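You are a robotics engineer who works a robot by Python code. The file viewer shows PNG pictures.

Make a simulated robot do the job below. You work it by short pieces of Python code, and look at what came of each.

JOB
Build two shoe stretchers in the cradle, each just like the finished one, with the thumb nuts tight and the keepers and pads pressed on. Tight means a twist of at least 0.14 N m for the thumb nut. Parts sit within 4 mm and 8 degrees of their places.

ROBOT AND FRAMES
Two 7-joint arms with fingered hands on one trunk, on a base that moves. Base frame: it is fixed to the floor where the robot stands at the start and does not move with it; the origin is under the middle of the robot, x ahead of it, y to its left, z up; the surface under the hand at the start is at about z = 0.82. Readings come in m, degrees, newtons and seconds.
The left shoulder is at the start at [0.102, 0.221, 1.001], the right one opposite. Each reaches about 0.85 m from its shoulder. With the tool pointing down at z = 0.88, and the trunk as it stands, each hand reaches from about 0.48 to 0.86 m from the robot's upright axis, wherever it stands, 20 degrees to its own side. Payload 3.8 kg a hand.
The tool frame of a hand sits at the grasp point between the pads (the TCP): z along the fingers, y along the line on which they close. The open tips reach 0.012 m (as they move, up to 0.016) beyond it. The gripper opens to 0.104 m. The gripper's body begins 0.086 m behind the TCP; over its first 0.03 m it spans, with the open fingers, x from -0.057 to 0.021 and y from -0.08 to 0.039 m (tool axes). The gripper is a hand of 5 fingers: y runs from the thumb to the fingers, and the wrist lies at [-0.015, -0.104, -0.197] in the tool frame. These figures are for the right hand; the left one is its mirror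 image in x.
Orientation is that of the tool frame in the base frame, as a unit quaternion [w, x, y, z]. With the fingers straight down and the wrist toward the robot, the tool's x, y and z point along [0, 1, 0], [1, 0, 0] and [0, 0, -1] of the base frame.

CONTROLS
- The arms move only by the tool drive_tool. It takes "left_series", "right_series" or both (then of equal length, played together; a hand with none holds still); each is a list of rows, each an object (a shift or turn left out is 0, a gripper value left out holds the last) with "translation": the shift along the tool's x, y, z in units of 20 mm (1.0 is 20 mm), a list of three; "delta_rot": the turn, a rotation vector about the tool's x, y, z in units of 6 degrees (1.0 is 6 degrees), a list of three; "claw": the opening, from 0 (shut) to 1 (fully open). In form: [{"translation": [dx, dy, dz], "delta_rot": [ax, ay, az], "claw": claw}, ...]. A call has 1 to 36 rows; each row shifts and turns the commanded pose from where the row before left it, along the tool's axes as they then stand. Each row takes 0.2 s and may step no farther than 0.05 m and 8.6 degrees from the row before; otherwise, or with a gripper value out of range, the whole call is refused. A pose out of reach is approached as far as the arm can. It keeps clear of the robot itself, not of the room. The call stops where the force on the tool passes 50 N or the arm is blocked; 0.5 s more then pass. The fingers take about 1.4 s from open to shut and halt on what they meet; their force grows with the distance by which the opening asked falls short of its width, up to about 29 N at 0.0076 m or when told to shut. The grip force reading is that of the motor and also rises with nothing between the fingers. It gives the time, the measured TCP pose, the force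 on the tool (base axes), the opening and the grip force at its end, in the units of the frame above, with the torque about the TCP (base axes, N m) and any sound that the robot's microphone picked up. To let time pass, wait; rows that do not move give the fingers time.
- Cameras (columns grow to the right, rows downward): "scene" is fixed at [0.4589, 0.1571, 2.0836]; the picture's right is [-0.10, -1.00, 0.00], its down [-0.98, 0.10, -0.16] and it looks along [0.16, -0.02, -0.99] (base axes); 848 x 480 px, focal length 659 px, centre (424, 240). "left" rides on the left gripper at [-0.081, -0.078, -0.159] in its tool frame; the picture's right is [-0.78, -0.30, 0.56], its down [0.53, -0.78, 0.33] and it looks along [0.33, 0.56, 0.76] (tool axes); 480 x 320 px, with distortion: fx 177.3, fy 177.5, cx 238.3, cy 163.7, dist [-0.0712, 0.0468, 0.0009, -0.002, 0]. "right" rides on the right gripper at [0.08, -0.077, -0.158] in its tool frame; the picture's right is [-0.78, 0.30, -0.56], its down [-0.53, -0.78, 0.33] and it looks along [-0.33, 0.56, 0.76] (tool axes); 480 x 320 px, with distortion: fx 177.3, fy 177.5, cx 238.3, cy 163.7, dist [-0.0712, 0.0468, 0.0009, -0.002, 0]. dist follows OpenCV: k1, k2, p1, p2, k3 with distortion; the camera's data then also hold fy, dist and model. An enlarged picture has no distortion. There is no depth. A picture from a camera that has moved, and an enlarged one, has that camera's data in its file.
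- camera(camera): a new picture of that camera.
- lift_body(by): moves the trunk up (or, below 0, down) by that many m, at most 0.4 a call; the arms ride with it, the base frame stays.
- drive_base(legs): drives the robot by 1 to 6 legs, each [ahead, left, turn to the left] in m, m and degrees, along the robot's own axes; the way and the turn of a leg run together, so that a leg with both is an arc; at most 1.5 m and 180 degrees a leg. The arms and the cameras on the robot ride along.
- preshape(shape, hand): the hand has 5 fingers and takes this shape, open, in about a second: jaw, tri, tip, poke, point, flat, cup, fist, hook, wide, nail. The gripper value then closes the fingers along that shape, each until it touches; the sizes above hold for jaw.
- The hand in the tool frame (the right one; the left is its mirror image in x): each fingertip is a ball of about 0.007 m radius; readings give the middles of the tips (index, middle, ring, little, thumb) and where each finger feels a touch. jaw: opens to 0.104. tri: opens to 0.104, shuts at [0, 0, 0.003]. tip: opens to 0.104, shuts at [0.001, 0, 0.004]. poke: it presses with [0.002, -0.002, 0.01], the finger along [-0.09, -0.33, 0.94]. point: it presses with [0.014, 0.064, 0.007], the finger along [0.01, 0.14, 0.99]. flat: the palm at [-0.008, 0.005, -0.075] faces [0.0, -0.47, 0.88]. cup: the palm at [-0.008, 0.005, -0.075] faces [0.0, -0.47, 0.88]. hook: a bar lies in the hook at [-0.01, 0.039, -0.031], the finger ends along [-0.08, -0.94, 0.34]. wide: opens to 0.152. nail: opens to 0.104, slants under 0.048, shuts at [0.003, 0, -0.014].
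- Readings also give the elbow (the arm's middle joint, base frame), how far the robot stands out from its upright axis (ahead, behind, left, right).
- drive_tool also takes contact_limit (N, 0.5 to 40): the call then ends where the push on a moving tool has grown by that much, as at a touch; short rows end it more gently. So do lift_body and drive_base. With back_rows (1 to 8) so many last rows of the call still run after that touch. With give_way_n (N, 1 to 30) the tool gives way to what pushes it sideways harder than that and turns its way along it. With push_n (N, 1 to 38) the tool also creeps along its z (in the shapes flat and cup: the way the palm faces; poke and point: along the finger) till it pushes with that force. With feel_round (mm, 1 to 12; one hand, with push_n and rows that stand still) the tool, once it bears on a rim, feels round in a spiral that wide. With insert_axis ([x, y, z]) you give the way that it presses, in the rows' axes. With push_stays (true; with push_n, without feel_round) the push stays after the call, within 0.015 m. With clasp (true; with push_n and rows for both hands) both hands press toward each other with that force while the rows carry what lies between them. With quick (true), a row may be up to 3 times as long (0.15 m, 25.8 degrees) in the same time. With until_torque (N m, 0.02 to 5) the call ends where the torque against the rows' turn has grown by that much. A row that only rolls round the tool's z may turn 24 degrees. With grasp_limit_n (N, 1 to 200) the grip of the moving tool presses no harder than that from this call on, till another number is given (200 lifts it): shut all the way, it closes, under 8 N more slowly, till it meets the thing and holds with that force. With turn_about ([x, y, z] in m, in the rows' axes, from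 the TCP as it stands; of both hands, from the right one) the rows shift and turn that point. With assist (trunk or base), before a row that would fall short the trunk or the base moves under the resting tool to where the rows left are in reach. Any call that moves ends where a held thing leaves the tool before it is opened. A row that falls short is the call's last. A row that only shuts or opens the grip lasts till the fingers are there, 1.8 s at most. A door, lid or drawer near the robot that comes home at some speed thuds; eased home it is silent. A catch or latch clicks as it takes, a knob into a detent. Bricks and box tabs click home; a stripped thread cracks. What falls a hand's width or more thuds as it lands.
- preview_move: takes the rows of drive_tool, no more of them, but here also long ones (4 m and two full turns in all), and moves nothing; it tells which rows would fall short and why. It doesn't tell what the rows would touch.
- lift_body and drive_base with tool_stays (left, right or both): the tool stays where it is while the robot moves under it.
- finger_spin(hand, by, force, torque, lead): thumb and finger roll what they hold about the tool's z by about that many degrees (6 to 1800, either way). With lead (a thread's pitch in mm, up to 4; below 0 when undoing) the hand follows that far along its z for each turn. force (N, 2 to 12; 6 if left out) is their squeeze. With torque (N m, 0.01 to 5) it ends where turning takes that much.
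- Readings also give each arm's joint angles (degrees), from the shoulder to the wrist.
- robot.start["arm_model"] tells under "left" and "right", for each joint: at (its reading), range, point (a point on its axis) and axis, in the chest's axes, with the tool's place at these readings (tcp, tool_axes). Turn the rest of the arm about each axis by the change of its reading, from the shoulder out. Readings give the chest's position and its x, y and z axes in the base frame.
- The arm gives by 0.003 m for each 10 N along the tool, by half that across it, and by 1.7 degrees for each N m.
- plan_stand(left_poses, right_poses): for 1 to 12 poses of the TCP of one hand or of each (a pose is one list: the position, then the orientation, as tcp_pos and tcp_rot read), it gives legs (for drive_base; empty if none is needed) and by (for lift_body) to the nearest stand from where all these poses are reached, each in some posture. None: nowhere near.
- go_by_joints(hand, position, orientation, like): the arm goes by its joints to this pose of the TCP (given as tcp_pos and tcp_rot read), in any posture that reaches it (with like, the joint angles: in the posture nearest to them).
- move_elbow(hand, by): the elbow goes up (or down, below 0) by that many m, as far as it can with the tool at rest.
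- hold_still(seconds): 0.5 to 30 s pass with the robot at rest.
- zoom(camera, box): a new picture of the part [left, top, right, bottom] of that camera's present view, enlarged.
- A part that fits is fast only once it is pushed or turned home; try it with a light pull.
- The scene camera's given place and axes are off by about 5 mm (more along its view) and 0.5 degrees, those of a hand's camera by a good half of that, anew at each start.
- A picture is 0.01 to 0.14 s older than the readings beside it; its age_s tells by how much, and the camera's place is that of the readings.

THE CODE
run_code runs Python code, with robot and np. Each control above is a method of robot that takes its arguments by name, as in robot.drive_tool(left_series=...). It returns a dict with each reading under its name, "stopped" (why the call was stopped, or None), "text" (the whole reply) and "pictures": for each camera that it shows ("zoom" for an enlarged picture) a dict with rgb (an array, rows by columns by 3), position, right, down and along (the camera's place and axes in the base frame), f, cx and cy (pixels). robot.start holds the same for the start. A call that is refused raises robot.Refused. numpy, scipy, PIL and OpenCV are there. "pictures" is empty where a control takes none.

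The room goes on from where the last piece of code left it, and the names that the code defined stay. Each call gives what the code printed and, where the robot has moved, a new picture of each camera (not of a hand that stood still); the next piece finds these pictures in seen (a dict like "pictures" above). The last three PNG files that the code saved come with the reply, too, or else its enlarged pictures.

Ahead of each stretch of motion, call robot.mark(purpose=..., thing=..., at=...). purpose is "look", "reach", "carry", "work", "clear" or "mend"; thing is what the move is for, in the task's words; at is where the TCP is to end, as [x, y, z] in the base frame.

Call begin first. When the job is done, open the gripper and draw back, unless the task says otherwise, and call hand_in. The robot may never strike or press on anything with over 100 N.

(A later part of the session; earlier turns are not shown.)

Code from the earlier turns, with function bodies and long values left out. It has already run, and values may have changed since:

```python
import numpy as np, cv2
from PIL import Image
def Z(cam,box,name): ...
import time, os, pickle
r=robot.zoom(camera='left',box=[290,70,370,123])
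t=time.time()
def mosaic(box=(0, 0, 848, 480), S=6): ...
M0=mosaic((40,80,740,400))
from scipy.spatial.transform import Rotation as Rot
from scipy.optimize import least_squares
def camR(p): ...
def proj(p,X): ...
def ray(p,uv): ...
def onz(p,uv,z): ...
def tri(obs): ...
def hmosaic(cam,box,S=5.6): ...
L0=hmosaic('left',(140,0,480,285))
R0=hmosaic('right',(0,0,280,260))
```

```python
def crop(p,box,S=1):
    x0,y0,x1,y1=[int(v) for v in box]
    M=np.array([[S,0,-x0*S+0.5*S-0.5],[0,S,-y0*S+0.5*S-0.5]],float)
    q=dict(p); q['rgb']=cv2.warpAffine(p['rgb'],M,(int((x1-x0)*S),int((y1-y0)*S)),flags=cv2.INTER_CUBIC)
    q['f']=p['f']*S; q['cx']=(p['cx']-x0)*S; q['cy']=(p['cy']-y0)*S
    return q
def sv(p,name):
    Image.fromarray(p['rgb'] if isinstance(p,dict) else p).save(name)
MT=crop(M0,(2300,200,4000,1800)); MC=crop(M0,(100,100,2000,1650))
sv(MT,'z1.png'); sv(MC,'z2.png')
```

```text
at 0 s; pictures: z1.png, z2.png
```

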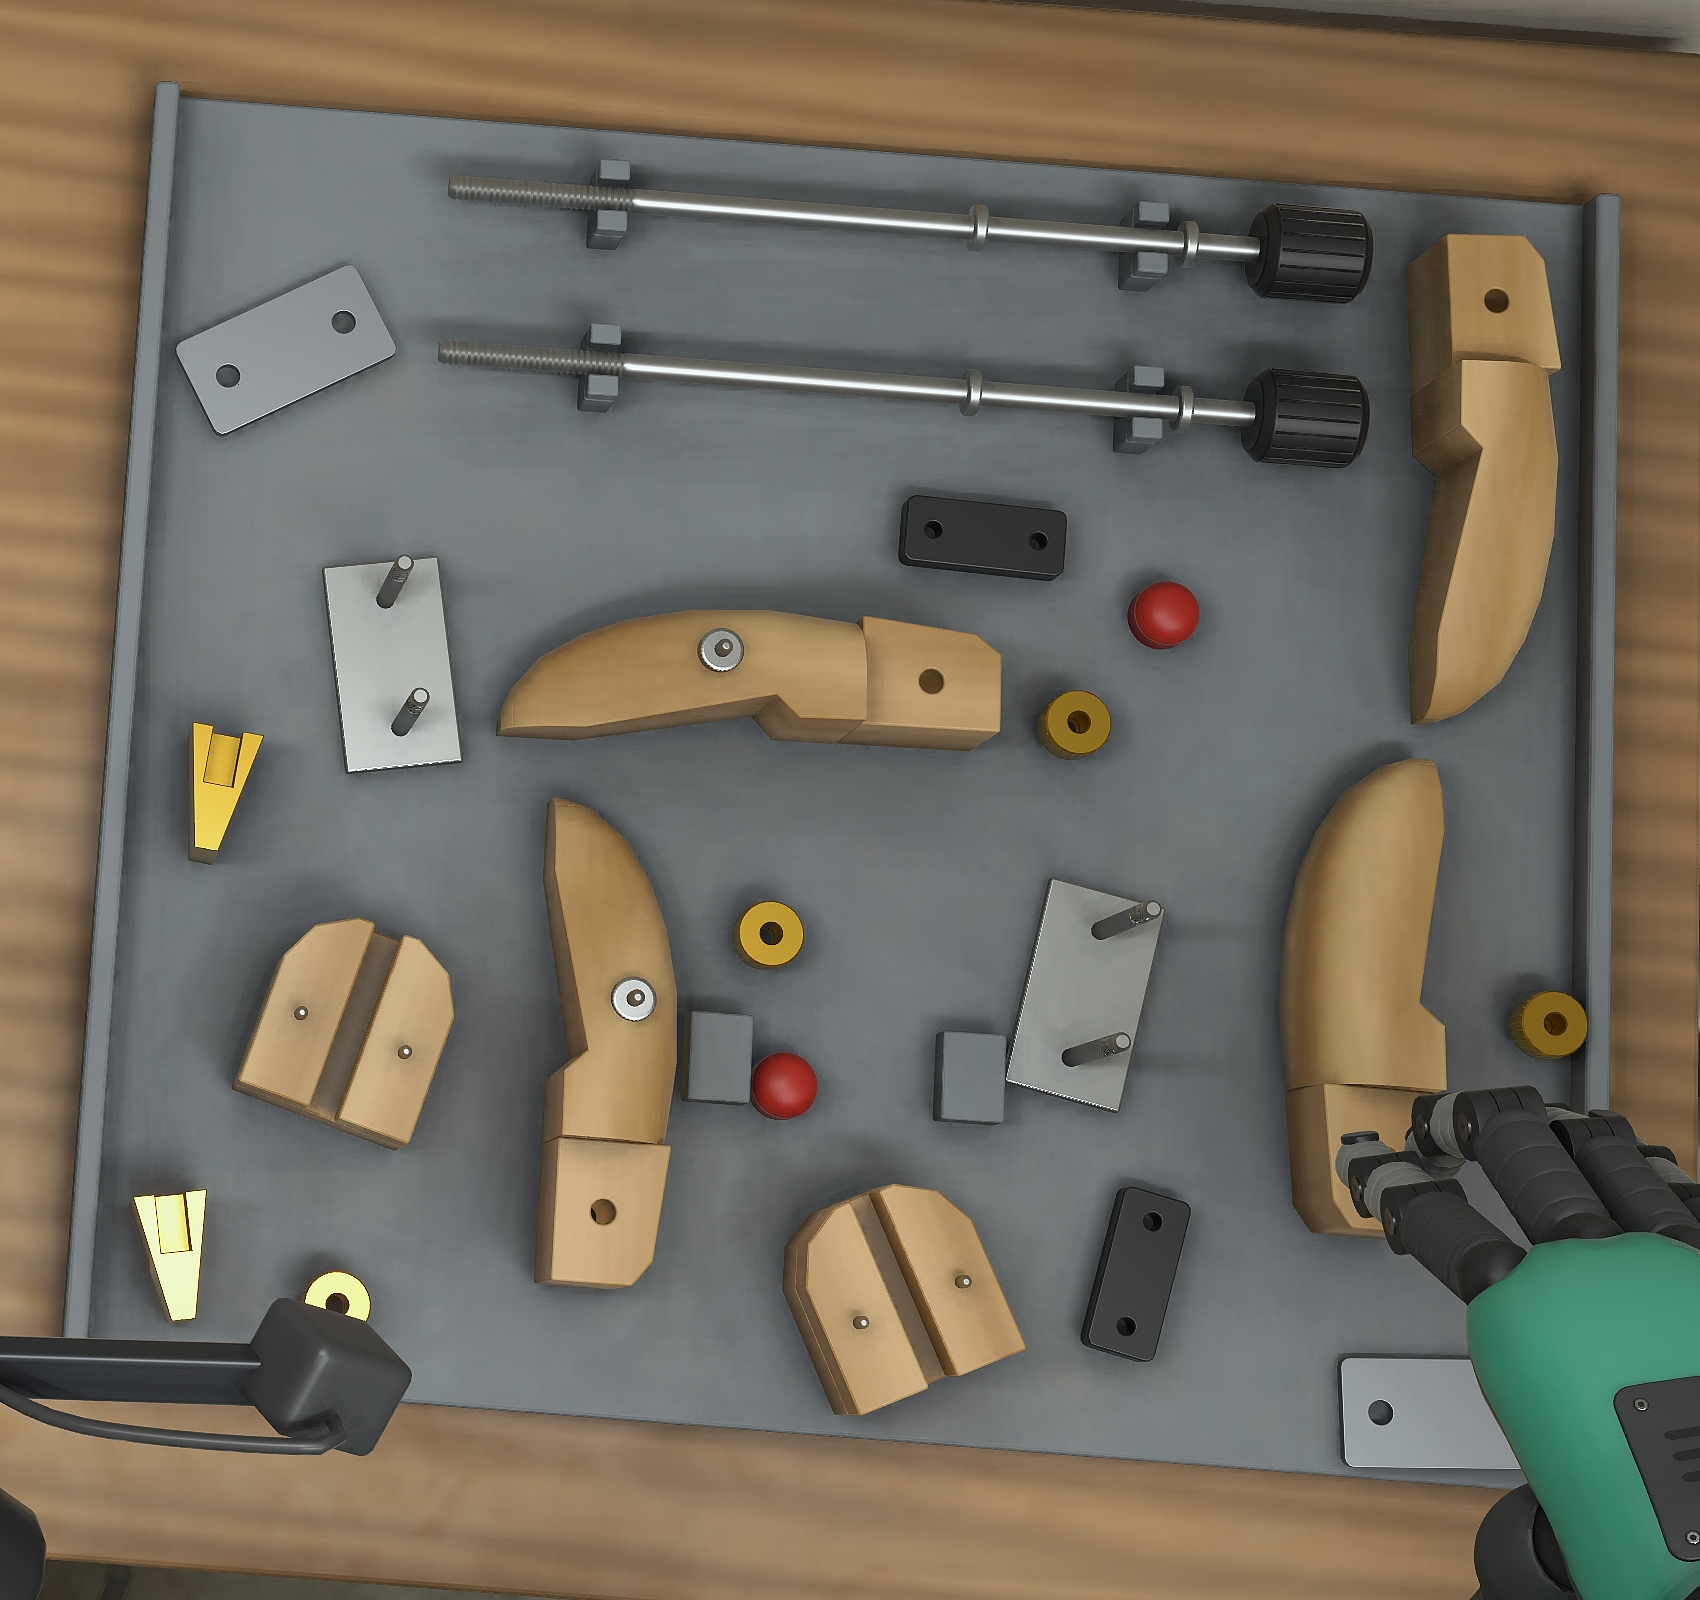

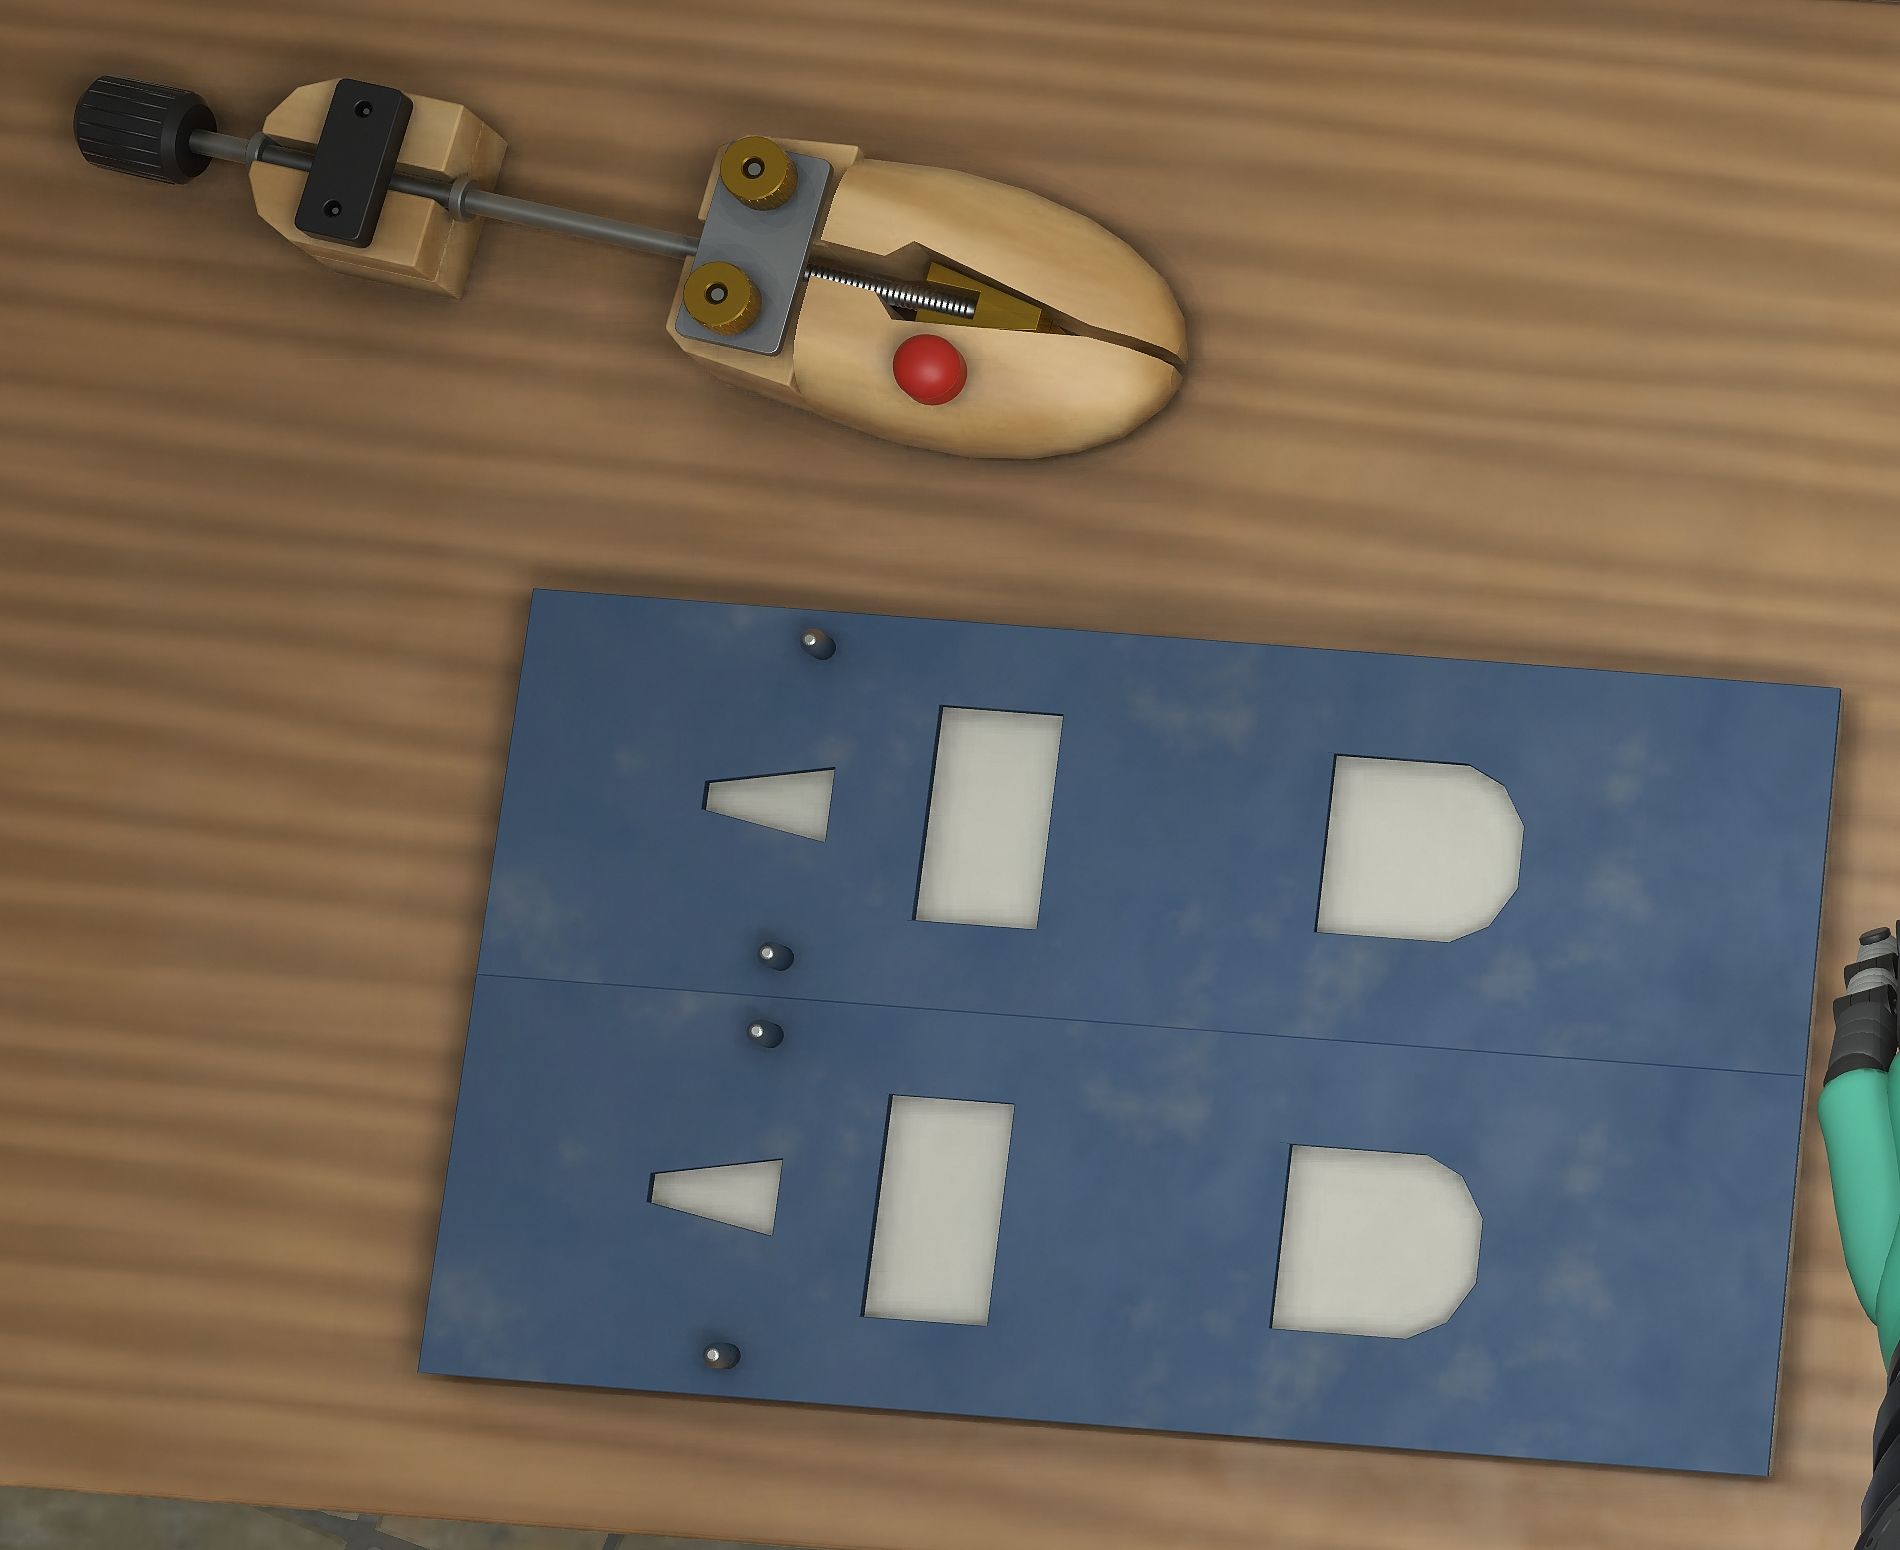

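```python
np.set_printoptions(precision=4,suppress=True,linewidth=160)
def q2R(q): return Rot.from_quat([q[1],q[2],q[3],q[0]]).as_matrix()
def R2q(R):
    q=Rot.from_matrix(R).as_quat(); return [float(q[3]),float(q[0]),float(q[1]),float(q[2])]
CAL={'scene':np.zeros(6),'left':np.zeros(6),'right':np.zeros(6)}   # error in the camera's own axes
def fix(p,c=None):
    if c is None: c=CAL[p['cam']]
    R=camR(p); q=dict(p); q['position']=p['position']+R.T@c[:3]
    R2=Rot.from_rotvec(c[3:]).as_matrix().T@R
    q['right'],q['down'],q['along']=R2; return q
V={'MT':MT,'MC':MC,'L0':L0,'R0':R0}
OBS={
's1a':dict(MT=(228,375),L0=(947,676),R0=(888,463)),
's1b':dict(MT=(343,321),L0=(1007,605),R0=(965,498)),
'p1far':dict(MT=(404,563),L0=(1113,659),R0=(905,526)),
'p1near':dict(MT=(420,695),L0=(1182,733),R0=(855,575)),
'p1c1':dict(MT=(324,568),L0=(1074,740)),
'p1c2':dict(MT=(438,558),L0=(1156,687),R0=(924,606)),
'p1c3':dict(MT=(348,771),L0=(1168,850),R0=(783,637)),
'p1c4':dict(MT=(461,760),L0=(1262,797),R0=(853,683)),
'h1a':dict(MT=(302,1012),L0=(1224,1021),R0=(612,657)),
'h1b':dict(MT=(406,1051),L0=(1353,1012),R0=(662,728)),
'h1c1':dict(MT=(237,1082),L0=(1198,1102),R0=(526,662)),
'h1c2':dict(MT=(409,1143),L0=(1411,1097),R0=(611,782)),
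'Ahole':dict(MT=(931,681),L0=(1717,470),R0=(1130,817)),
'Astud':dict(MT=(726,647),L0=(1458,562),R0=(1041,714)),
'Bhole':dict(MT=(603,1211),L0=(1712,1080),R0=(707,908)),
'Bstud':dict(MT=(638,997),L0=(1588,859),R0=(845,814)),
'n1':dict(MT=(337,1303),L0=(1432,1281),R0=(452,848)),
'n2':dict(MT=(771,933),L0=(1698,764),R0=(952,873)),
'n3':dict(MT=(1079,721),R0=(1181,906)),
'n4':dict(MT=(1555,1023),R0=(1311,1202)),
'k1a':dict(MT=(933,529),L0=(1602,420),R0=(1170,788)),
'k1b':dict(MT=(1038,540),L0=(1729,361),R0=(1212,829)),
'k2a':dict(MT=(1152,1221),R0=(1047,1171)),
'k2b':dict(MT=(1125,1326),R0=(989,1221)),
's2a':dict(MT=(1380,1412),R0=(1099,1368)),
'p2far':dict(MT=(1153,909),R0=(1170,976)),
'p2near':dict(MT=(1122,1041),R0=(1109,1027)),
'p2c3':dict(MT=(1007,1080),R0=(1022,1046)),
'p2c4':dict(MT=(1118,1109),R0=(1069,1101)),
'h2a':dict(MT=(863,1322),R0=(825,1087)),
'h2b':dict(MT=(966,1281),R0=(914,1108)),
'cFR':dict(MC=(1840,688),L0=(649,971),R0=(425,206)),
'cNR':dict(MC=(1769,1475),L0=(768,1526)),
'cNL':dict(MC=(419,1372),L0=(104,1622)),
'pkN1':dict(MC=(890,1094),L0=(265,1397)),
'pkN2':dict(MC=(1014,1104),L0=(315,1384)),
'pkN3':dict(MC=(861,1316),L0=(265,1537)),
'pkN4':dict(MC=(987,1326),L0=(317,1529)),
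'w1a':dict(MT=(194,723),L0=(1017,862),R0=(710,511)),
'w1b':dict(MT=(263,735),L0=(1076,845),R0=(744,549)),
'w2a':dict(MT=(135,1197),L0=(1157,1240),R0=(356,660)),
'w2b':dict(MT=(206,1190),L0=(1221,1212),R0=(420,698)),
'w2c':dict(MT=(171,1320),L0=(1256,1346),R0=(285,743)),
'w2d':dict(MT=(194,1318),L0=(1277,1337),R0=(301,757)),
}
LEVEL=[['s1a','s1b','s2a'],['p1far','p1near','p2far','p2near'],['p1c1','p1c2','p1c3','p1c4','p2c3','p2c4'],['h1a','h1b','h2a','h2b'],['Ahole','Bhole'],['n1','n2','n3','n4'],['k1a','k1b','k2a','k2b'],['cFR','cNR','cNL','pkN1','pkN2','pkN3','pkN4'],['w1a','w1b','w2a','w2b','w2c','w2d']]
EXTRA=[]  # functions of (points dict) -> residual list
def bundle(verbose=True):
    names=list(OBS); X0=[tri([(fix(V[v]),uv) for v,uv in OBS[n].items()])[0] for n in names]
    cams=['scene','left','right']; hv=[v for v in V if V[v]['cam']!='scene' and any(v in o for o in OBS.values())]
    byv={v:[(i,OBS[n][v]) for i,n in enumerate(names) if v in OBS[n]] for v in V}
    byv={v:(np.array([i for i,_ in l]),np.array([u for _,u in l],float)) for v,l in byv.items() if l}
    def res(x):
        C={c:x[6*i:6*i+6] for i,c in enumerate(cams)}; D=x[18:18+6*len(hv)].reshape(-1,6); X=x[18+6*len(hv):].reshape(-1,3); r=[]
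        for v,(ii,uv) in byv.items():
            c=C[V[v]['cam']]+(D[hv.index(v)] if v in hv else 0)
            r.append(((proj(fix(V[v],c),X[ii])-uv)/1.0).ravel())
        r+= [C['scene']/np.array([.004,.004,.008,.006,.006,.006]),C['left']/np.array([.002,.002,.003,.0035,.0035,.0035]),C['right']/np.array([.002,.002,.003,.0035,.0035,.0035])]
        r.append((D/np.array([.0003]*3+[.001]*3)).ravel())
        P=dict(zip(names,X))
        for g in LEVEL:
            z=np.array([P[n][2] for n in g]); r.append((z-z.mean())/0.0002)
        for f in EXTRA: r.append(np.atleast_1d(f(P)))
        return np.concatenate(r)
    x0=np.concatenate([CAL[c] for c in cams]+[np.zeros(6*len(hv)),np.ravel(X0)])
    s=least_squares(res,x0,loss='soft_l1',x_scale=0.001,max_nfev=30)
    for i,c in enumerate(cams): CAL[c]=s.x[6*i:6*i+6]
    D=s.x[18:18+6*len(hv)].reshape(-1,6)
    P=dict(zip(names,s.x[18+6*len(hv):].reshape(-1,3)))
    sd=np.sqrt(np.diag(np.linalg.inv(s.jac.T@s.jac)))
    for i,c in enumerate(cams): print(c,CAL[c][:3]*1000,np.degrees(CAL[c][3:]),'sd',sd[6*i:6*i+3]*1000)
    for v,d in zip(hv,D): print(v,d[:3]*1000,np.degrees(d[3:]))
    print('point sd',sd[-3:]*1000)
    for n in names:
        e={v:np.round(proj(fix(V[v],CAL[V[v]['cam']]+(D[hv.index(v)] if v in hv else 0)),P[n])-uv,1).tolist() for v,uv in OBS[n].items()}
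        if verbose or max(abs(np.array(list(e.values()))).ravel())>2.5: print(n,P[n],e)
    return P
P=bundle()
```

```text
scene [ 2.9962 -0.2544 -7.5613] [-0.0448  0.1674  0.206 ] sd [4.0442 3.3193 8.9382]
left [-0.0405  2.3062 15.8983] [-0.311  -0.1314 -0.2736] sd [1.6678 2.5275 3.7897]
right [-2.6601  0.2027 -0.6631] [ 0.0213  0.1263 -0.117 ] sd [3.0759 1.8164 2.7481]
L0 [0.016  0.045  0.0309] [-0.067  -0.0326 -0.043 ]
R0 [-0.0419  0.0151 -0.0111] [ 0.0121  0.0248 -0.0147]
point sd [2.8675 2.7474 6.6592]
s1a [0.7893 0.0423 0.8084] {'MT': [-0.1, 0.3], 'L0': [-0.3, -0.3], 'R0': [0.3, 0.1]}
s1b [0.804  0.0019 0.8085] {'MT': [-0.0, 0.0], 'L0': [-0.4, 0.3], 'R0': [0.5, 0.4]}
p1far [ 0.7076 -0.0012  0.8674] {'MT': [-0.1, 0.3], 'L0': [0.1, -0.6], 'R0': [-0.1, -0.2]}
p1near [ 0.6649 -0.001   0.8674] {'MT': [-0.7, 0.6], 'L0': [-0.0, -1.2], 'R0': [0.2, 0.3]}
p1c1 [0.7204 0.0179 0.8087] {'MT': [0.2, 0.7], 'L0': [-0.8, -0.9]}
p1c2 [ 0.7203 -0.02    0.8087] {'MT': [-0.3, -0.1], 'L0': [0.2, 0.2], 'R0': [0.4, 0.1]}
p1c3 [0.6523 0.0178 0.8087] {'MT': [0.1, -0.3], 'L0': [0.3, 0.3], 'R0': [-0.1, -0.1]}
p1c4 [ 0.6522 -0.0196  0.8088] {'MT': [0.3, -0.3], 'L0': [-0.7, 0.7], 'R0': [0.2, 1.0]}
h1a [0.5715 0.0456 0.8484] {'MT': [-0.9, -0.7], 'L0': [0.3, 0.3], 'R0': [0.2, 0.9]}
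h1b [0.5559 0.0143 0.8484] {'MT': [-0.3, -0.4], 'L0': [-0.2, 0.6], 'R0': [0.6, 1.1]}
h1c1 [0.5529 0.0673 0.8412] {'MT': [1.1, -3.3], 'L0': [-0.0, 0.5], 'R0': [-1.5, 0.2]}
h1c2 [0.5275 0.016  0.8406] {'MT': [-0.6, -0.2], 'L0': [0.5, -0.9], 'R0': [-0.8, 0.3]}
Ahole [ 0.6564 -0.1669  0.8466] {'MT': [-0.6, 0.5], 'L0': [0.4, -0.5], 'R0': [0.0, -2.8]}
Astud [ 0.6731 -0.1018  0.8527] {'MT': [-0.6, 0.3], 'L0': [0.5, 0.0], 'R0': [0.7, -0.9]}
Bhole [ 0.4997 -0.0414  0.8466] {'MT': [-0.1, 0.3], 'L0': [0.3, -0.3], 'R0': [-0.2, -0.9]}
Bstud [ 0.565  -0.0597  0.8528] {'MT': [-0.5, -0.4], 'L0': [1.0, 0.3], 'R0': [0.0, -1.1]}
n1 [0.48   0.0424 0.8225] {'MT': [0.6, 0.9], 'L0': [-0.7, -0.2], 'R0': [0.2, -0.0]}
n2 [ 0.5836 -0.1105  0.8226] {'MT': [0.4, 0.2], 'L0': [-0.3, 0.4], 'R0': [0.5, -0.2]}
n3 [ 0.6423 -0.2195  0.8225] {'MT': [0.1, 0.4], 'R0': [0.3, -1.2]}
n4 [ 0.5292 -0.3576  0.8225] {'MT': [0.2, 0.3], 'R0': [-0.0, -0.9]}
k1a [ 0.7122 -0.1835  0.8144] {'MT': [0.9, 0.2], 'L0': [-0.4, 0.6], 'R0': [0.5, -0.4]}
k1b [ 0.705  -0.2177  0.8144] {'MT': [1.4, 0.1], 'L0': [-0.7, 1.2], 'R0': [0.9, 0.3]}
k2a [ 0.4798 -0.2217  0.8144] {'MT': [0.4, 0.2], 'R0': [-0.3, -0.7]}
k2b [ 0.4477 -0.2082  0.8144] {'MT': [0.5, 0.0], 'R0': [-0.6, -0.5]}
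s2a [ 0.4124 -0.2871  0.8084] {'MT': [0.5, -0.0], 'R0': [-0.8, -0.4]}
p2far [ 0.5747 -0.2204  0.8675] {'MT': [-0.5, -0.2], 'R0': [0.4, 1.0]}
p2near [ 0.5349 -0.2049  0.8675] {'MT': [-0.1, -0.4], 'R0': [-0.2, 0.8]}
p2c3 [ 0.5297 -0.1832  0.8087] {'MT': [0.3, 0.0], 'R0': [-0.3, -0.4]}
p2c4 [ 0.5168 -0.2174  0.8087] {'MT': [-0.5, -0.0], 'R0': [0.6, 0.4]}
h2a [ 0.4576 -0.1173  0.8484] {'MT': [-0.1, -0.6], 'R0': [-0.1, 0.8]}
h2b [ 0.4668 -0.1511  0.8484] {'MT': [0.1, -0.4], 'R0': [-0.3, 0.3]}
cFR [0.7349 0.2432 0.8167] {'MC': [0.3, 0.6], 'L0': [-1.2, -1.5], 'R0': [-0.1, -0.1]}
cNR [0.483  0.2879 0.8163] {'MC': [-0.2, -1.1], 'L0': [0.5, 1.0]}
cNL [0.5588 0.7139 0.8167] {'MC': [-0.1, -0.2], 'L0': [0.5, 0.4]}
pkN1 [0.6324 0.5601 0.8171] {'MC': [-0.2, 0.5], 'L0': [-0.2, -1.2]}
pkN2 [0.6252 0.5205 0.8167] {'MC': [0.0, 0.6], 'L0': [-0.4, -1.2]}
pkN3 [0.5624 0.5728 0.8167] {'MC': [-0.1, -0.4], 'L0': [0.4, 0.8]}
pkN4 [0.5549 0.5329 0.8167] {'MC': [-0.4, 0.1], 'L0': [1.2, -0.1]}
w1a [0.6684 0.0683 0.8382] {'MT': [0.4, -0.3], 'L0': [-0.0, -0.2], 'R0': [-1.5, 0.1]}
w1b [0.6619 0.0469 0.8382] {'MT': [-0.2, 0.9], 'L0': [-0.7, -0.9], 'R0': [0.3, 0.5]}
w2a [0.5194 0.1034 0.8382] {'MT': [0.4, -0.1], 'L0': [-0.5, -0.5], 'R0': [-0.6, 0.9]}
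w2b [0.5193 0.0812 0.8382] {'MT': [-0.6, -0.0], 'L0': [0.6, -0.5], 'R0': [-0.2, 0.1]}
w2c [0.4802 0.0959 0.8382] {'MT': [1.4, -0.6], 'L0': [-0.4, 0.3], 'R0': [-0.5, 0.2]}
w2d [0.4799 0.0893 0.8382] {'MT': [-0.6, 0.2], 'L0': [0.4, 2.1], 'R0': [3.8, -2.0]}
at 0 s; pictures: none, as the robot has not moved
```

```python
def sheet(v,half=24,S=4,cols=8,obs=None):
    obs=obs or {n:o[v] for n,o in OBS.items() if v in o}
    p=V[v] if isinstance(v,str) else v
    ims=[]
    for n,uv in obs.items():
        x0,y0=int(uv[0])-half,int(uv[1])-half
        im=crop(p,(x0,y0,x0+2*half,y0+2*half),S)['rgb'].copy()
        cv2.drawMarker(im,(int(round((uv[0]-x0)*S-.5)),int(round((uv[1]-y0)*S-.5))),(255,0,255),cv2.MARKER_CROSS,12,1)
        cv2.putText(im,n,(2,14),0,0.5,(0,255,0),1); ims.append(im)
    while len(ims)%cols: ims.append(ims[0]*0)
    return np.vstack([np.hstack(ims[i:i+cols]) for i in range(0,len(ims),cols)])
sv(sheet('L0'),'z1.png'); sv(sheet('MT'),'z2.png'); sv(sheet('R0'),'z3.png')
for h in('left','right'):
    R=q2R(robot.start[h+'_tcp_rot']); p=robot.start['pictures'][h]
    print(h,R.T@(p['position']-robot.start[h+'_tcp_pos']),camR(p)@R)
print(robot.start['text'])
```

```text
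left [-0.0813 -0.0793 -0.1613] [[-0.7778 -0.2967  0.5541]
 [ 0.534  -0.7769  0.3336]
 [ 0.3315  0.5553  0.7627]]
right [ 0.0802 -0.0774 -0.1566] [[-0.7759  0.2981 -0.5559]
 [-0.5355 -0.7771  0.3307]
 [-0.3334  0.5543  0.7626]]
clock: 0.0
left_tcp_pos: [0.5424, 0.1663, 1.0947]
left_tcp_rot: [-0.001, 0.707, 0.707, 0.001]
left_force: [0.6, 0.1, -0.8]
left_moment: [-0.03, 0.0, 0.01]
left_gripper_width: 0.1038
left_grasp_force: 0.0
left_shape: jaw
left_fingertips: [[-0.006, 0.0582, 0.0029], [0.0112, 0.0591, 0.0038], [0.0283, 0.0598, 0.0001], [0.0422, 0.0566, -0.0193], [0.001, -0.0591, 0.002]]
left_joint angles: [117.2, 38.6, -47.7, 99.5, 70.0, -115.2, 48.0]
left_elbow: [0.3397, 0.3853, 1.0542]
right_tcp_pos: [0.4205, -0.1932, 1.132]
right_tcp_rot: [0.0, 0.707, 0.707, 0.0]
right_force: [0.8, 0.3, -0.2]
right_moment: [0.04, 0.04, 0.0]
right_gripper_width: 0.1034
right_grasp_force: 0.1
right_shape: jaw
right_fingertips: [[0.0063, 0.0583, 0.0026], [-0.0116, 0.0586, 0.0045], [-0.0284, 0.0588, -0.0004], [-0.0434, 0.0569, -0.0194], [0.0006, -0.0595, 0.0018]]
right_joint angles: [138.2, 54.9, -58.1, 113.4, -83.7, 115.2, -121.4]
right_elbow: [0.2569, -0.4443, 1.1056]
trunk travel left (down, up): [-0.1, 0.356]
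robot x, y, heading: [0.0003, 0.0012, -0.2]
stands out: [0.618, 0.316, 0.466, 0.522]
chest position: [0.0649, 0.0002, 1.0129]
chest axes: [[0.9459, 0.0, -0.3246], [0.0, 1.0, 0.0], [0.3246, 0.0, 0.9459]]
at 0 s; pictures: z1.png, z2.png, z3.png
```

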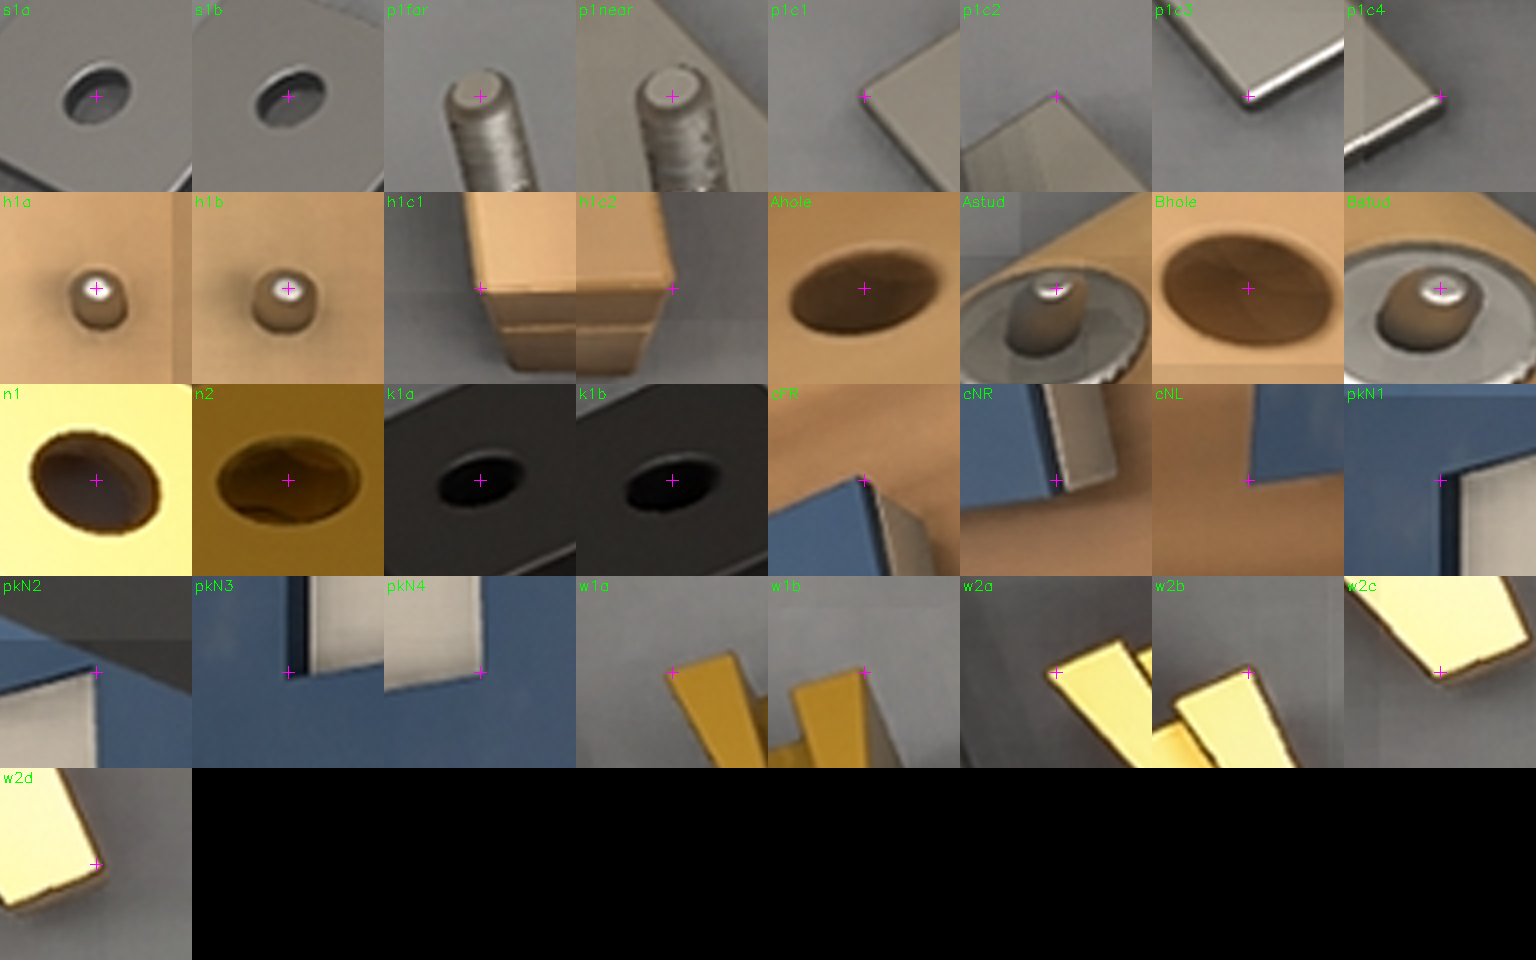

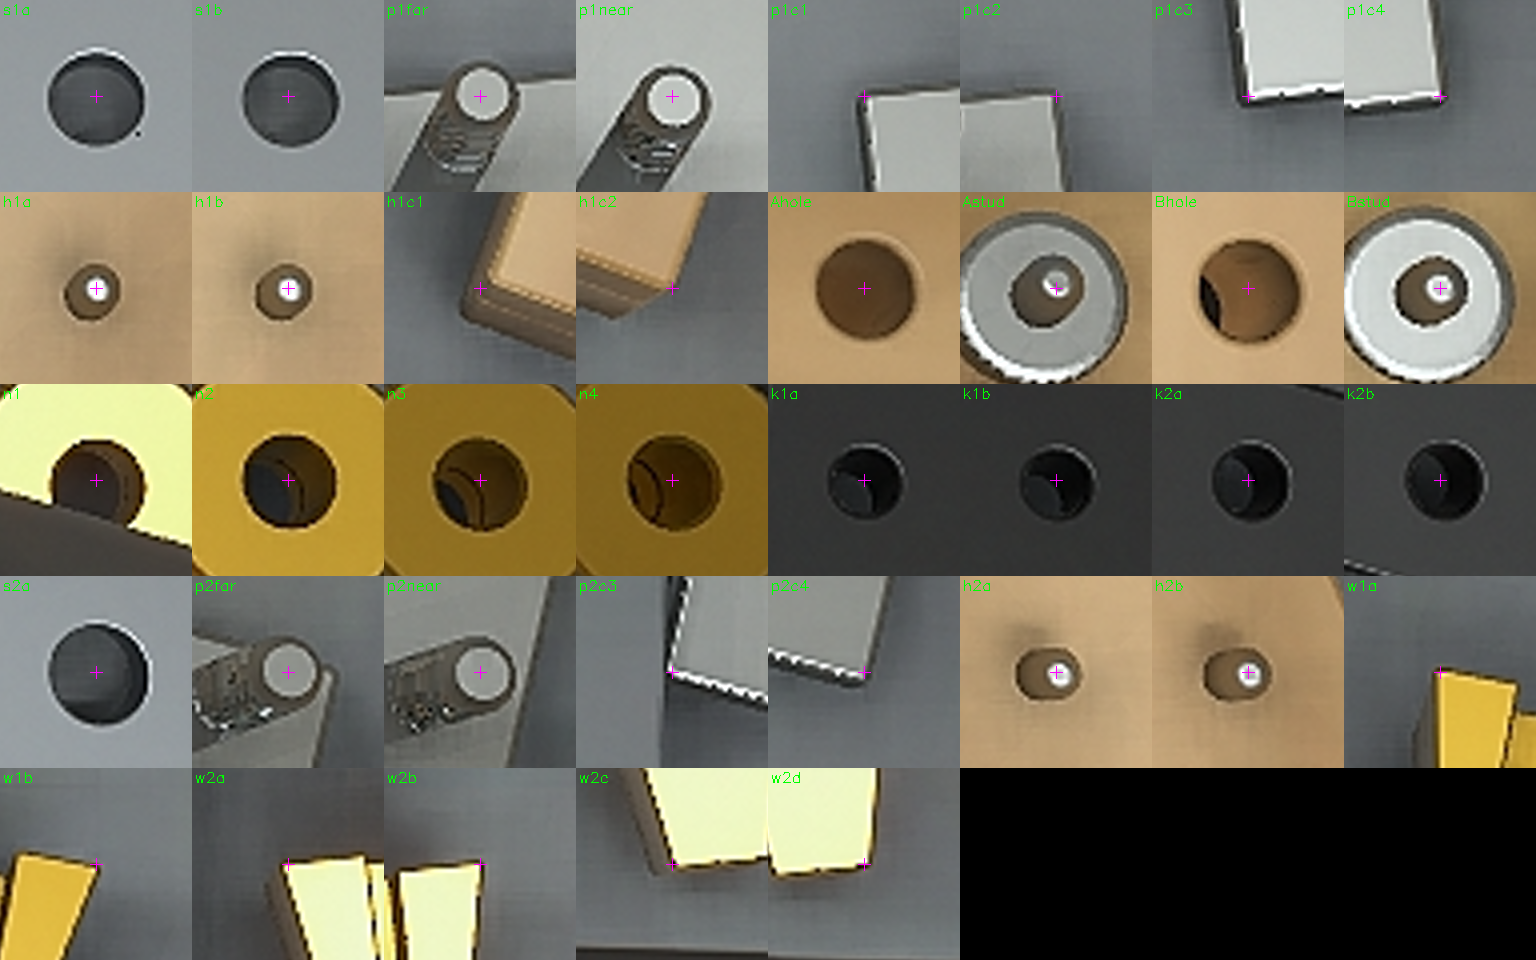

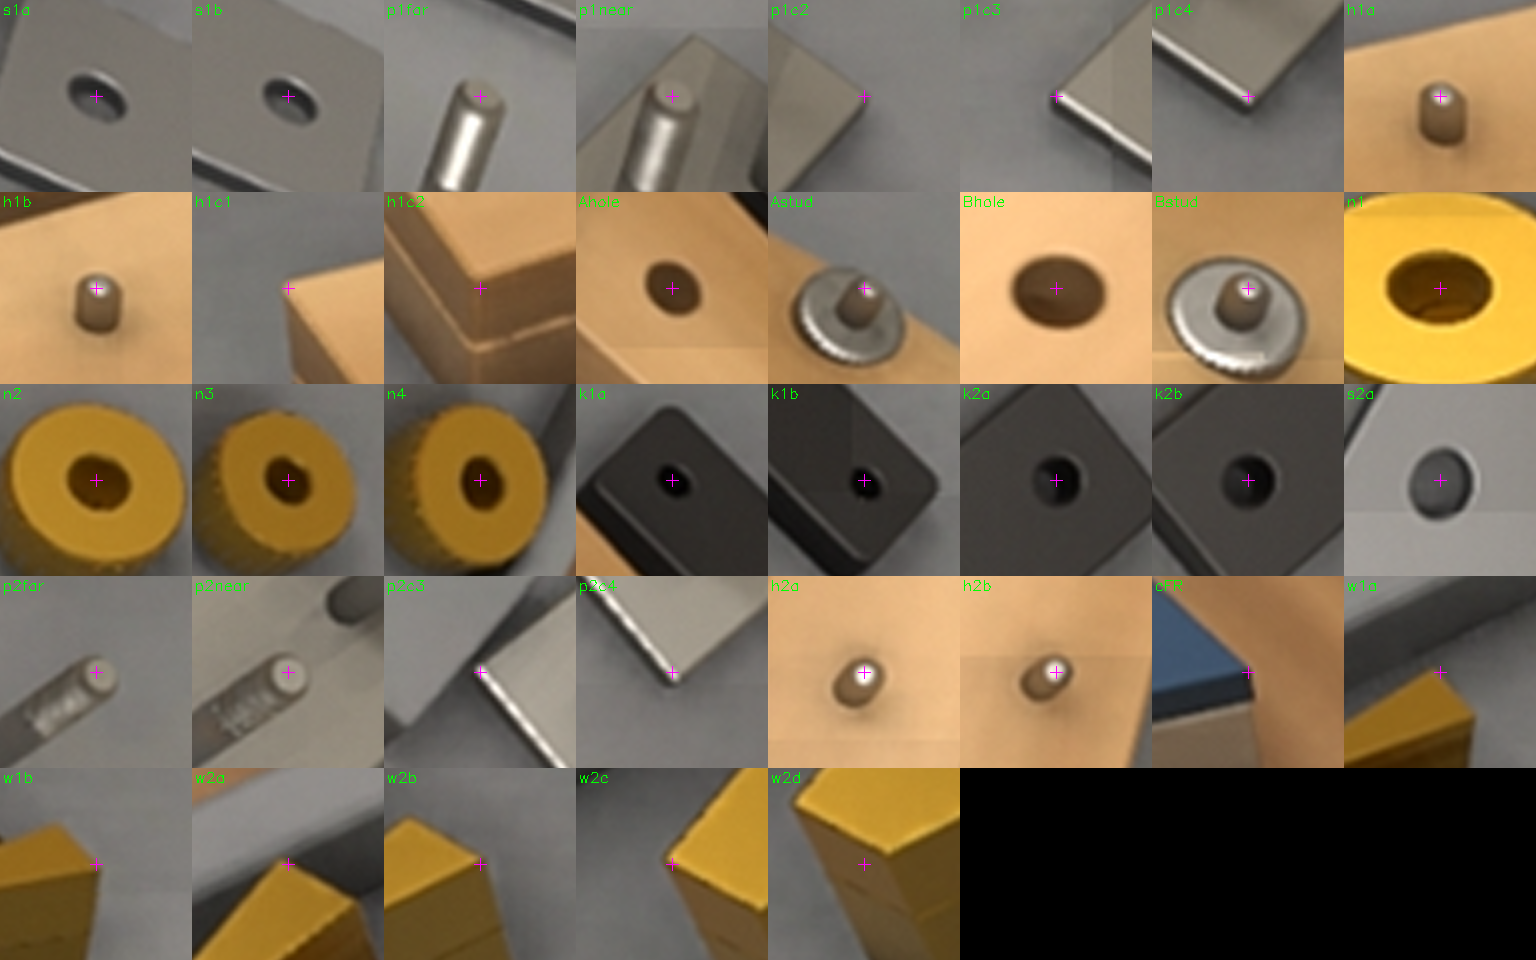

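```python
AM=robot.start['arm_model']
def rodr(a,t):
    K=np.array([[0,-a[2],a[1]],[a[2],0,-a[0]],[-a[1],a[0],0]]); return np.eye(3)+np.sin(t)*K+(1-np.cos(t))*K@K
ARM={h:dict(q0=np.radians(AM[h]['at']),lim=np.radians(AM[h]['range']),pt=np.array(AM[h]['point']),ax=np.array([np.array(a)/np.linalg.norm(a) for a in AM[h]['axis']]),tcp=np.array(AM[h]['tcp']),R=Rot.from_matrix(np.array(AM[h]['tool_axes']).T).as_matrix()) for h in('left','right')}
def fk(h,q,jac=False):
    A=ARM[h]; R=np.eye(3); t=np.zeros(3); pts=[];axs=[]
    for i in range(7):
        p=R@A['pt'][i]+t; a=R@A['ax'][i]; pts.append(p); axs.append(a)
        Ri=rodr(a,q[i]-A['q0'][i]); R=Ri@R; t=Ri@(t-p)+p
    P=R@A['tcp']+t; Rt=R@A['R']
    if not jac: return P,Rt,np.array(pts)
    pts=np.array(pts);axs=np.array(axs)
    return P,Rt,pts,np.vstack([np.cross(axs,P-pts).T,axs.T])
def chest(r): return np.array(r['chest position']),Rot.from_matrix(np.array(r['chest axes']).T).as_matrix()
def Rz(d): return Rot.from_euler('z',d,degrees=True).as_matrix()
RD=np.array([[0,1,0],[1,0,0],[0,0,-1.]])
def Rdown(yaw): return Rz(yaw)@RD
def yaw_of(R): return float(np.degrees(np.arctan2(R[1,1],R[0,1])))
def ik(h,P,R,q,ch,it=60):
    cp,cR=ch; P=cR.T@(np.asarray(P)-cp); R=cR.T@R; lim=ARM[h]['lim']; q=np.array(q,float)
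    for k in range(it):
        p,r,pts,J=fk(h,q,True); e=np.r_[P-p,0.3*Rot.from_matrix(R@r.T).as_rotvec()]
        if np.linalg.norm(e)<2e-4: break
        J=J.copy(); J[3:]*=0.3
        for _ in range(2):
            dq=J.T@np.linalg.solve(J@J.T+1e-4*np.eye(6),e)
            bad=((q<=lim[:,0]+1e-6)&(dq<0))|((q>=lim[:,1]-1e-6)&(dq>0))
            if not bad.any(): break
            J[:,bad]=0
        dq*=min(1,0.3/max(1e-9,abs(dq).max())); q=np.clip(q+dq,lim[:,0],lim[:,1])
    return q,float(np.linalg.norm(e)),pts@cR.T+cp
CH0=chest(robot.start)
for h in ARM:
    p,r,pts=fk(h,np.radians(robot.start[h+'_joint angles'])); print(h,CH0[1]@p+CH0[0],(pts@CH0[1].T+CH0[0])[[1,3,5]])
def pose7(p,yaw): return [float(v) for v in p]+R2q(Rdown(yaw))
for nm,p,y in [('cr far',[.72,.524,.87],-10),('cr near',[.594,.547,.87],-10),('plate1',[.686,0,.87],0),('plate2',[.555,-.213,.87],-21),('halfC',[.71,-.36,.85],-10),('halfC',[.71,-.36,.85],-100),('sp',[.83,-.2,.84],-10),('wedge2',[.5,.092,.84],90),('wedge2',[.5,.092,.84],-90)]:
    r=robot.plan_stand(left_poses=[pose7(p,y)]); print(nm,y,r['text'])
```

```text
left [0.542  0.1661 1.0951] [[0.1024 0.2213 1.0002]
 [0.3389 0.3864 1.0548]
 [0.4377 0.1811 1.2924]]
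right [ 0.4206 -0.1935  1.1302] [[ 0.1024 -0.2209  1.0002]
 [ 0.2591 -0.4453  1.106 ]
 [ 0.3161 -0.2084  1.3274]]
cr far -10 legs: [[0.075, 0.15, 0.0]]
by: 0.0
cr near -10 legs: [[0.075, 0.0, 0.0]]
by: 0.0
plate1 0 legs: [[0.075, 0.0, 0.0]]
by: 0.0
plate2 -21 legs: [[0.075, 0.0, 0.0]]
by: 0.0
halfC -10 legs: [[0.075, -0.075, 0.0], [0.0, 0.0, -30.0]]
by: -0.1
halfC -100 legs: [[0.075, 0.0, 0.0], [0.0, 0.0, -60.0]]
by: -0.1
sp -10 legs: [[0.075, -0.075, 0.0], [0.0, 0.0, -30.0]]
by: -0.1
wedge2 90 legs: []
by: 0.0
wedge2 -90 legs: []
by: 0.0
at 0 s; pictures: scene
```

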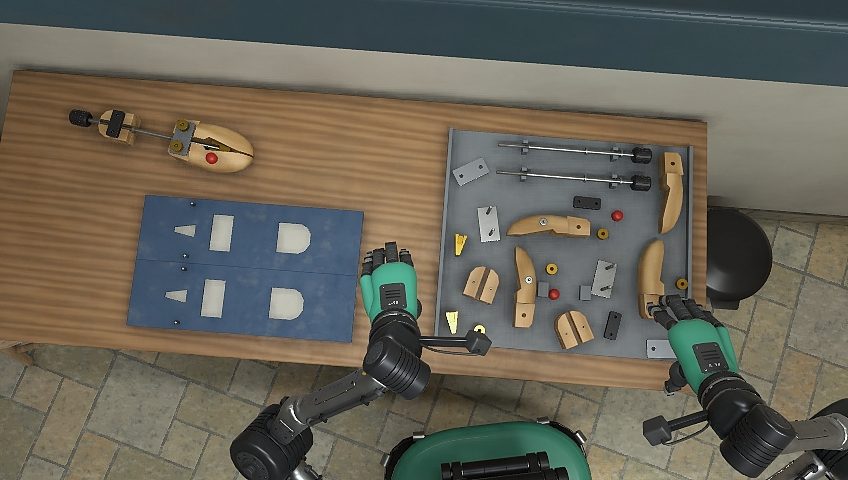

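```python
def stand(x,y,hd,dz=0):
    return Rz(hd)@CH0[0]+np.array([x,y,dz]),Rz(hd)@CH0[1]
def mkrows(p0,R0_,poses,claws=None):
    rows=[];p=np.array(p0,float);R=R0_
    for i,(P_,R_) in enumerate(poses):
        d={'translation':[float(v) for v in R.T@(np.asarray(P_)-p)/0.02],'delta_rot':[float(v) for v in np.degrees(Rot.from_matrix(R.T@R_).as_rotvec())/6]}
        if claws is not None and claws[i] is not None: d['claw']=float(claws[i])
        rows.append(d);p=np.array(P_,float);R=R_
    return rows
def yawrange(h,p,ch,q0):
    # start from the heading that points away from the shoulder, sweep both ways
    sh=ch[0]+ch[1]@ARM[h]['pt'][1]; y0=np.degrees(np.arctan2(p[1]-sh[1],p[0]-sh[0]))
    q,e,pts=ik(h,p,Rdown(y0),q0,ch,200)
    if e>1e-3: return None
    out=[]
    for s in(-1,1):
        qq=q.copy();y=y0
        while abs(y-y0)<200:
            q2,e,pts=ik(h,p,Rdown(y+5*s),qq,ch)
            if e>1e-3: break
            y+=5*s;qq=q2
        out.append(int(y))
    return out
PTS=dict(crFarW=(.735,.60,.85),crFar=(.72,.524,.87),crNear=(.594,.547,.87),heelFar=(.695,.39,.84),heelNear=(.565,.41,.84),plate1=(.686,0,.86),plate2=(.555,-.213,.86),wedge1=(.645,.063,.83),wedge2=(.5,.092,.83),heel1=(.564,.03,.83),heel2=(.462,-.134,.83),A=(.66,-.11,.84),B=(.55,-.05,.84),C=(.71,-.36,.84),D=(.54,-.3,.84),sp2=(.83,-.18,.83),k1=(.709,-.2,.81),k2=(.464,-.215,.81),s1=(.797,.022,.81),s2=(.41,-.308,.81))
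qL=np.radians(robot.start['left_joint angles']); qR=np.radians(robot.start['right_joint angles'])
for st in [(0,0,0),(0.1,0,-10),(0.15,-0.03,-10)]:
    print(st,{k:yawrange('left',np.array(p),stand(*st),qL) for k,p in PTS.items()})
print('right',{k:yawrange('right',np.array(p),stand(.1,0,-10),qR) for k,p in PTS.items()})
p0=robot.start['left_tcp_pos'];R0_=q2R(robot.start['left_tcp_rot'])
for k in ['crNear','plate1','plate2','heel2']:
    r=robot.preview_move(left_series=mkrows(p0,R0_,[(PTS[k],Rdown(-10))])); print(k,r['text'])
```

```text
(0, 0, 0) {'crFarW': None, 'crFar': [-8, 81], 'crNear': [-56, 143], 'heelFar': [-64, 110], 'heelNear': [-147, 172], 'plate1': [-95, 69], 'plate2': [-113, 16], 'wedge1': [-126, 108], 'wedge2': [-218, 126], 'heel1': [-207, 132], 'heel2': [-199, 80], 'A': [-90, 39], 'B': [-176, 113], 'C': None, 'D': [-79, -29], 'sp2': None, 'k1': None, 'k2': [-150, 24], 's1': [-26, 8], 's2': [-119, -29]}
(0.1, 0, -10) {'crFarW': [-26, 123], 'crFar': [-61, 148], 'crNear': [-100, 204], 'heelFar': [-147, 167], 'heelNear': [-167, 172], 'plate1': [-209, 130], 'plate2': [-192, 67], 'wedge1': [-218, 121], 'wedge2': None, 'heel1': [-227, 112], 'heel2': [-256, 88], 'A': [-181, 113], 'B': [-238, 116], 'C': None, 'D': [-148, 11], 'sp2': [-62, 12], 'k1': [-120, 49], 'k2': [-231, 63], 's1': [-112, 92], 's2': [-171, -11]}
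(0.15, -0.03, -10) {'crFarW': [-31, 133], 'crFar': [-70, 154], 'crNear': [-138, 211], 'heelFar': [-161, 158], 'heelNear': [-158, 181], 'plate1': [-223, 121], 'plate2': [-255, 84], 'wedge1': [-216, 113], 'wedge2': None, 'heel1': None, 'heel2': None, 'A': [-237, 117], 'B': None, 'C': [-96, -11], 'D': [-176, 23], 'sp2': [-97, 47], 'k1': [-156, 78], 'k2': [-265, 59], 's1': [-156, 133], 's2': [-190, -15]}
right {'crFarW': None, 'crFar': None, 'crNear': None, 'heelFar': None, 'heelNear': None, 'plate1': [-80, 49], 'plate2': [-196, 38], 'wedge1': [-63, 56], 'wedge2': [-70, 74], 'heel1': [-166, 63], 'heel2': None, 'A': [-145, 44], 'B': [-174, 60], 'C': [-137, 12], 'D': [-209, 25], 'sp2': [-60, 19], 'k1': [-131, 28], 'k2': None, 's1': [-27, 32], 's2': None}
crNear every row is in reach
left fingertips at the last pose, as now bent (base frame): [[0.649, 0.53, 0.867], [0.653, 0.547, 0.866], [0.657, 0.563, 0.87], [0.657, 0.578, 0.889], [0.535, 0.556, 0.868]]
plate1 every row is in reach
left fingertips at the last pose, as now bent (base frame): [[0.741, -0.017, 0.859], [0.745, -0.001, 0.858], [0.749, 0.016, 0.862], [0.749, 0.031, 0.881], [0.627, 0.009, 0.86]]
plate2 every row is in reach
left fingertips at the last pose, as now bent (base frame): [[0.611, -0.23, 0.859], [0.614, -0.214, 0.858], [0.618, -0.197, 0.862], [0.618, -0.182, 0.881], [0.496, -0.204, 0.86]]
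heel2 every row is in reach
left fingertips at the last pose, as now bent (base frame): [[0.517, -0.151, 0.829], [0.521, -0.135, 0.828], [0.525, -0.118, 0.832], [0.525, -0.103, 0.851], [0.403, -0.125, 0.83]]
at 0 s; pictures: scene
```

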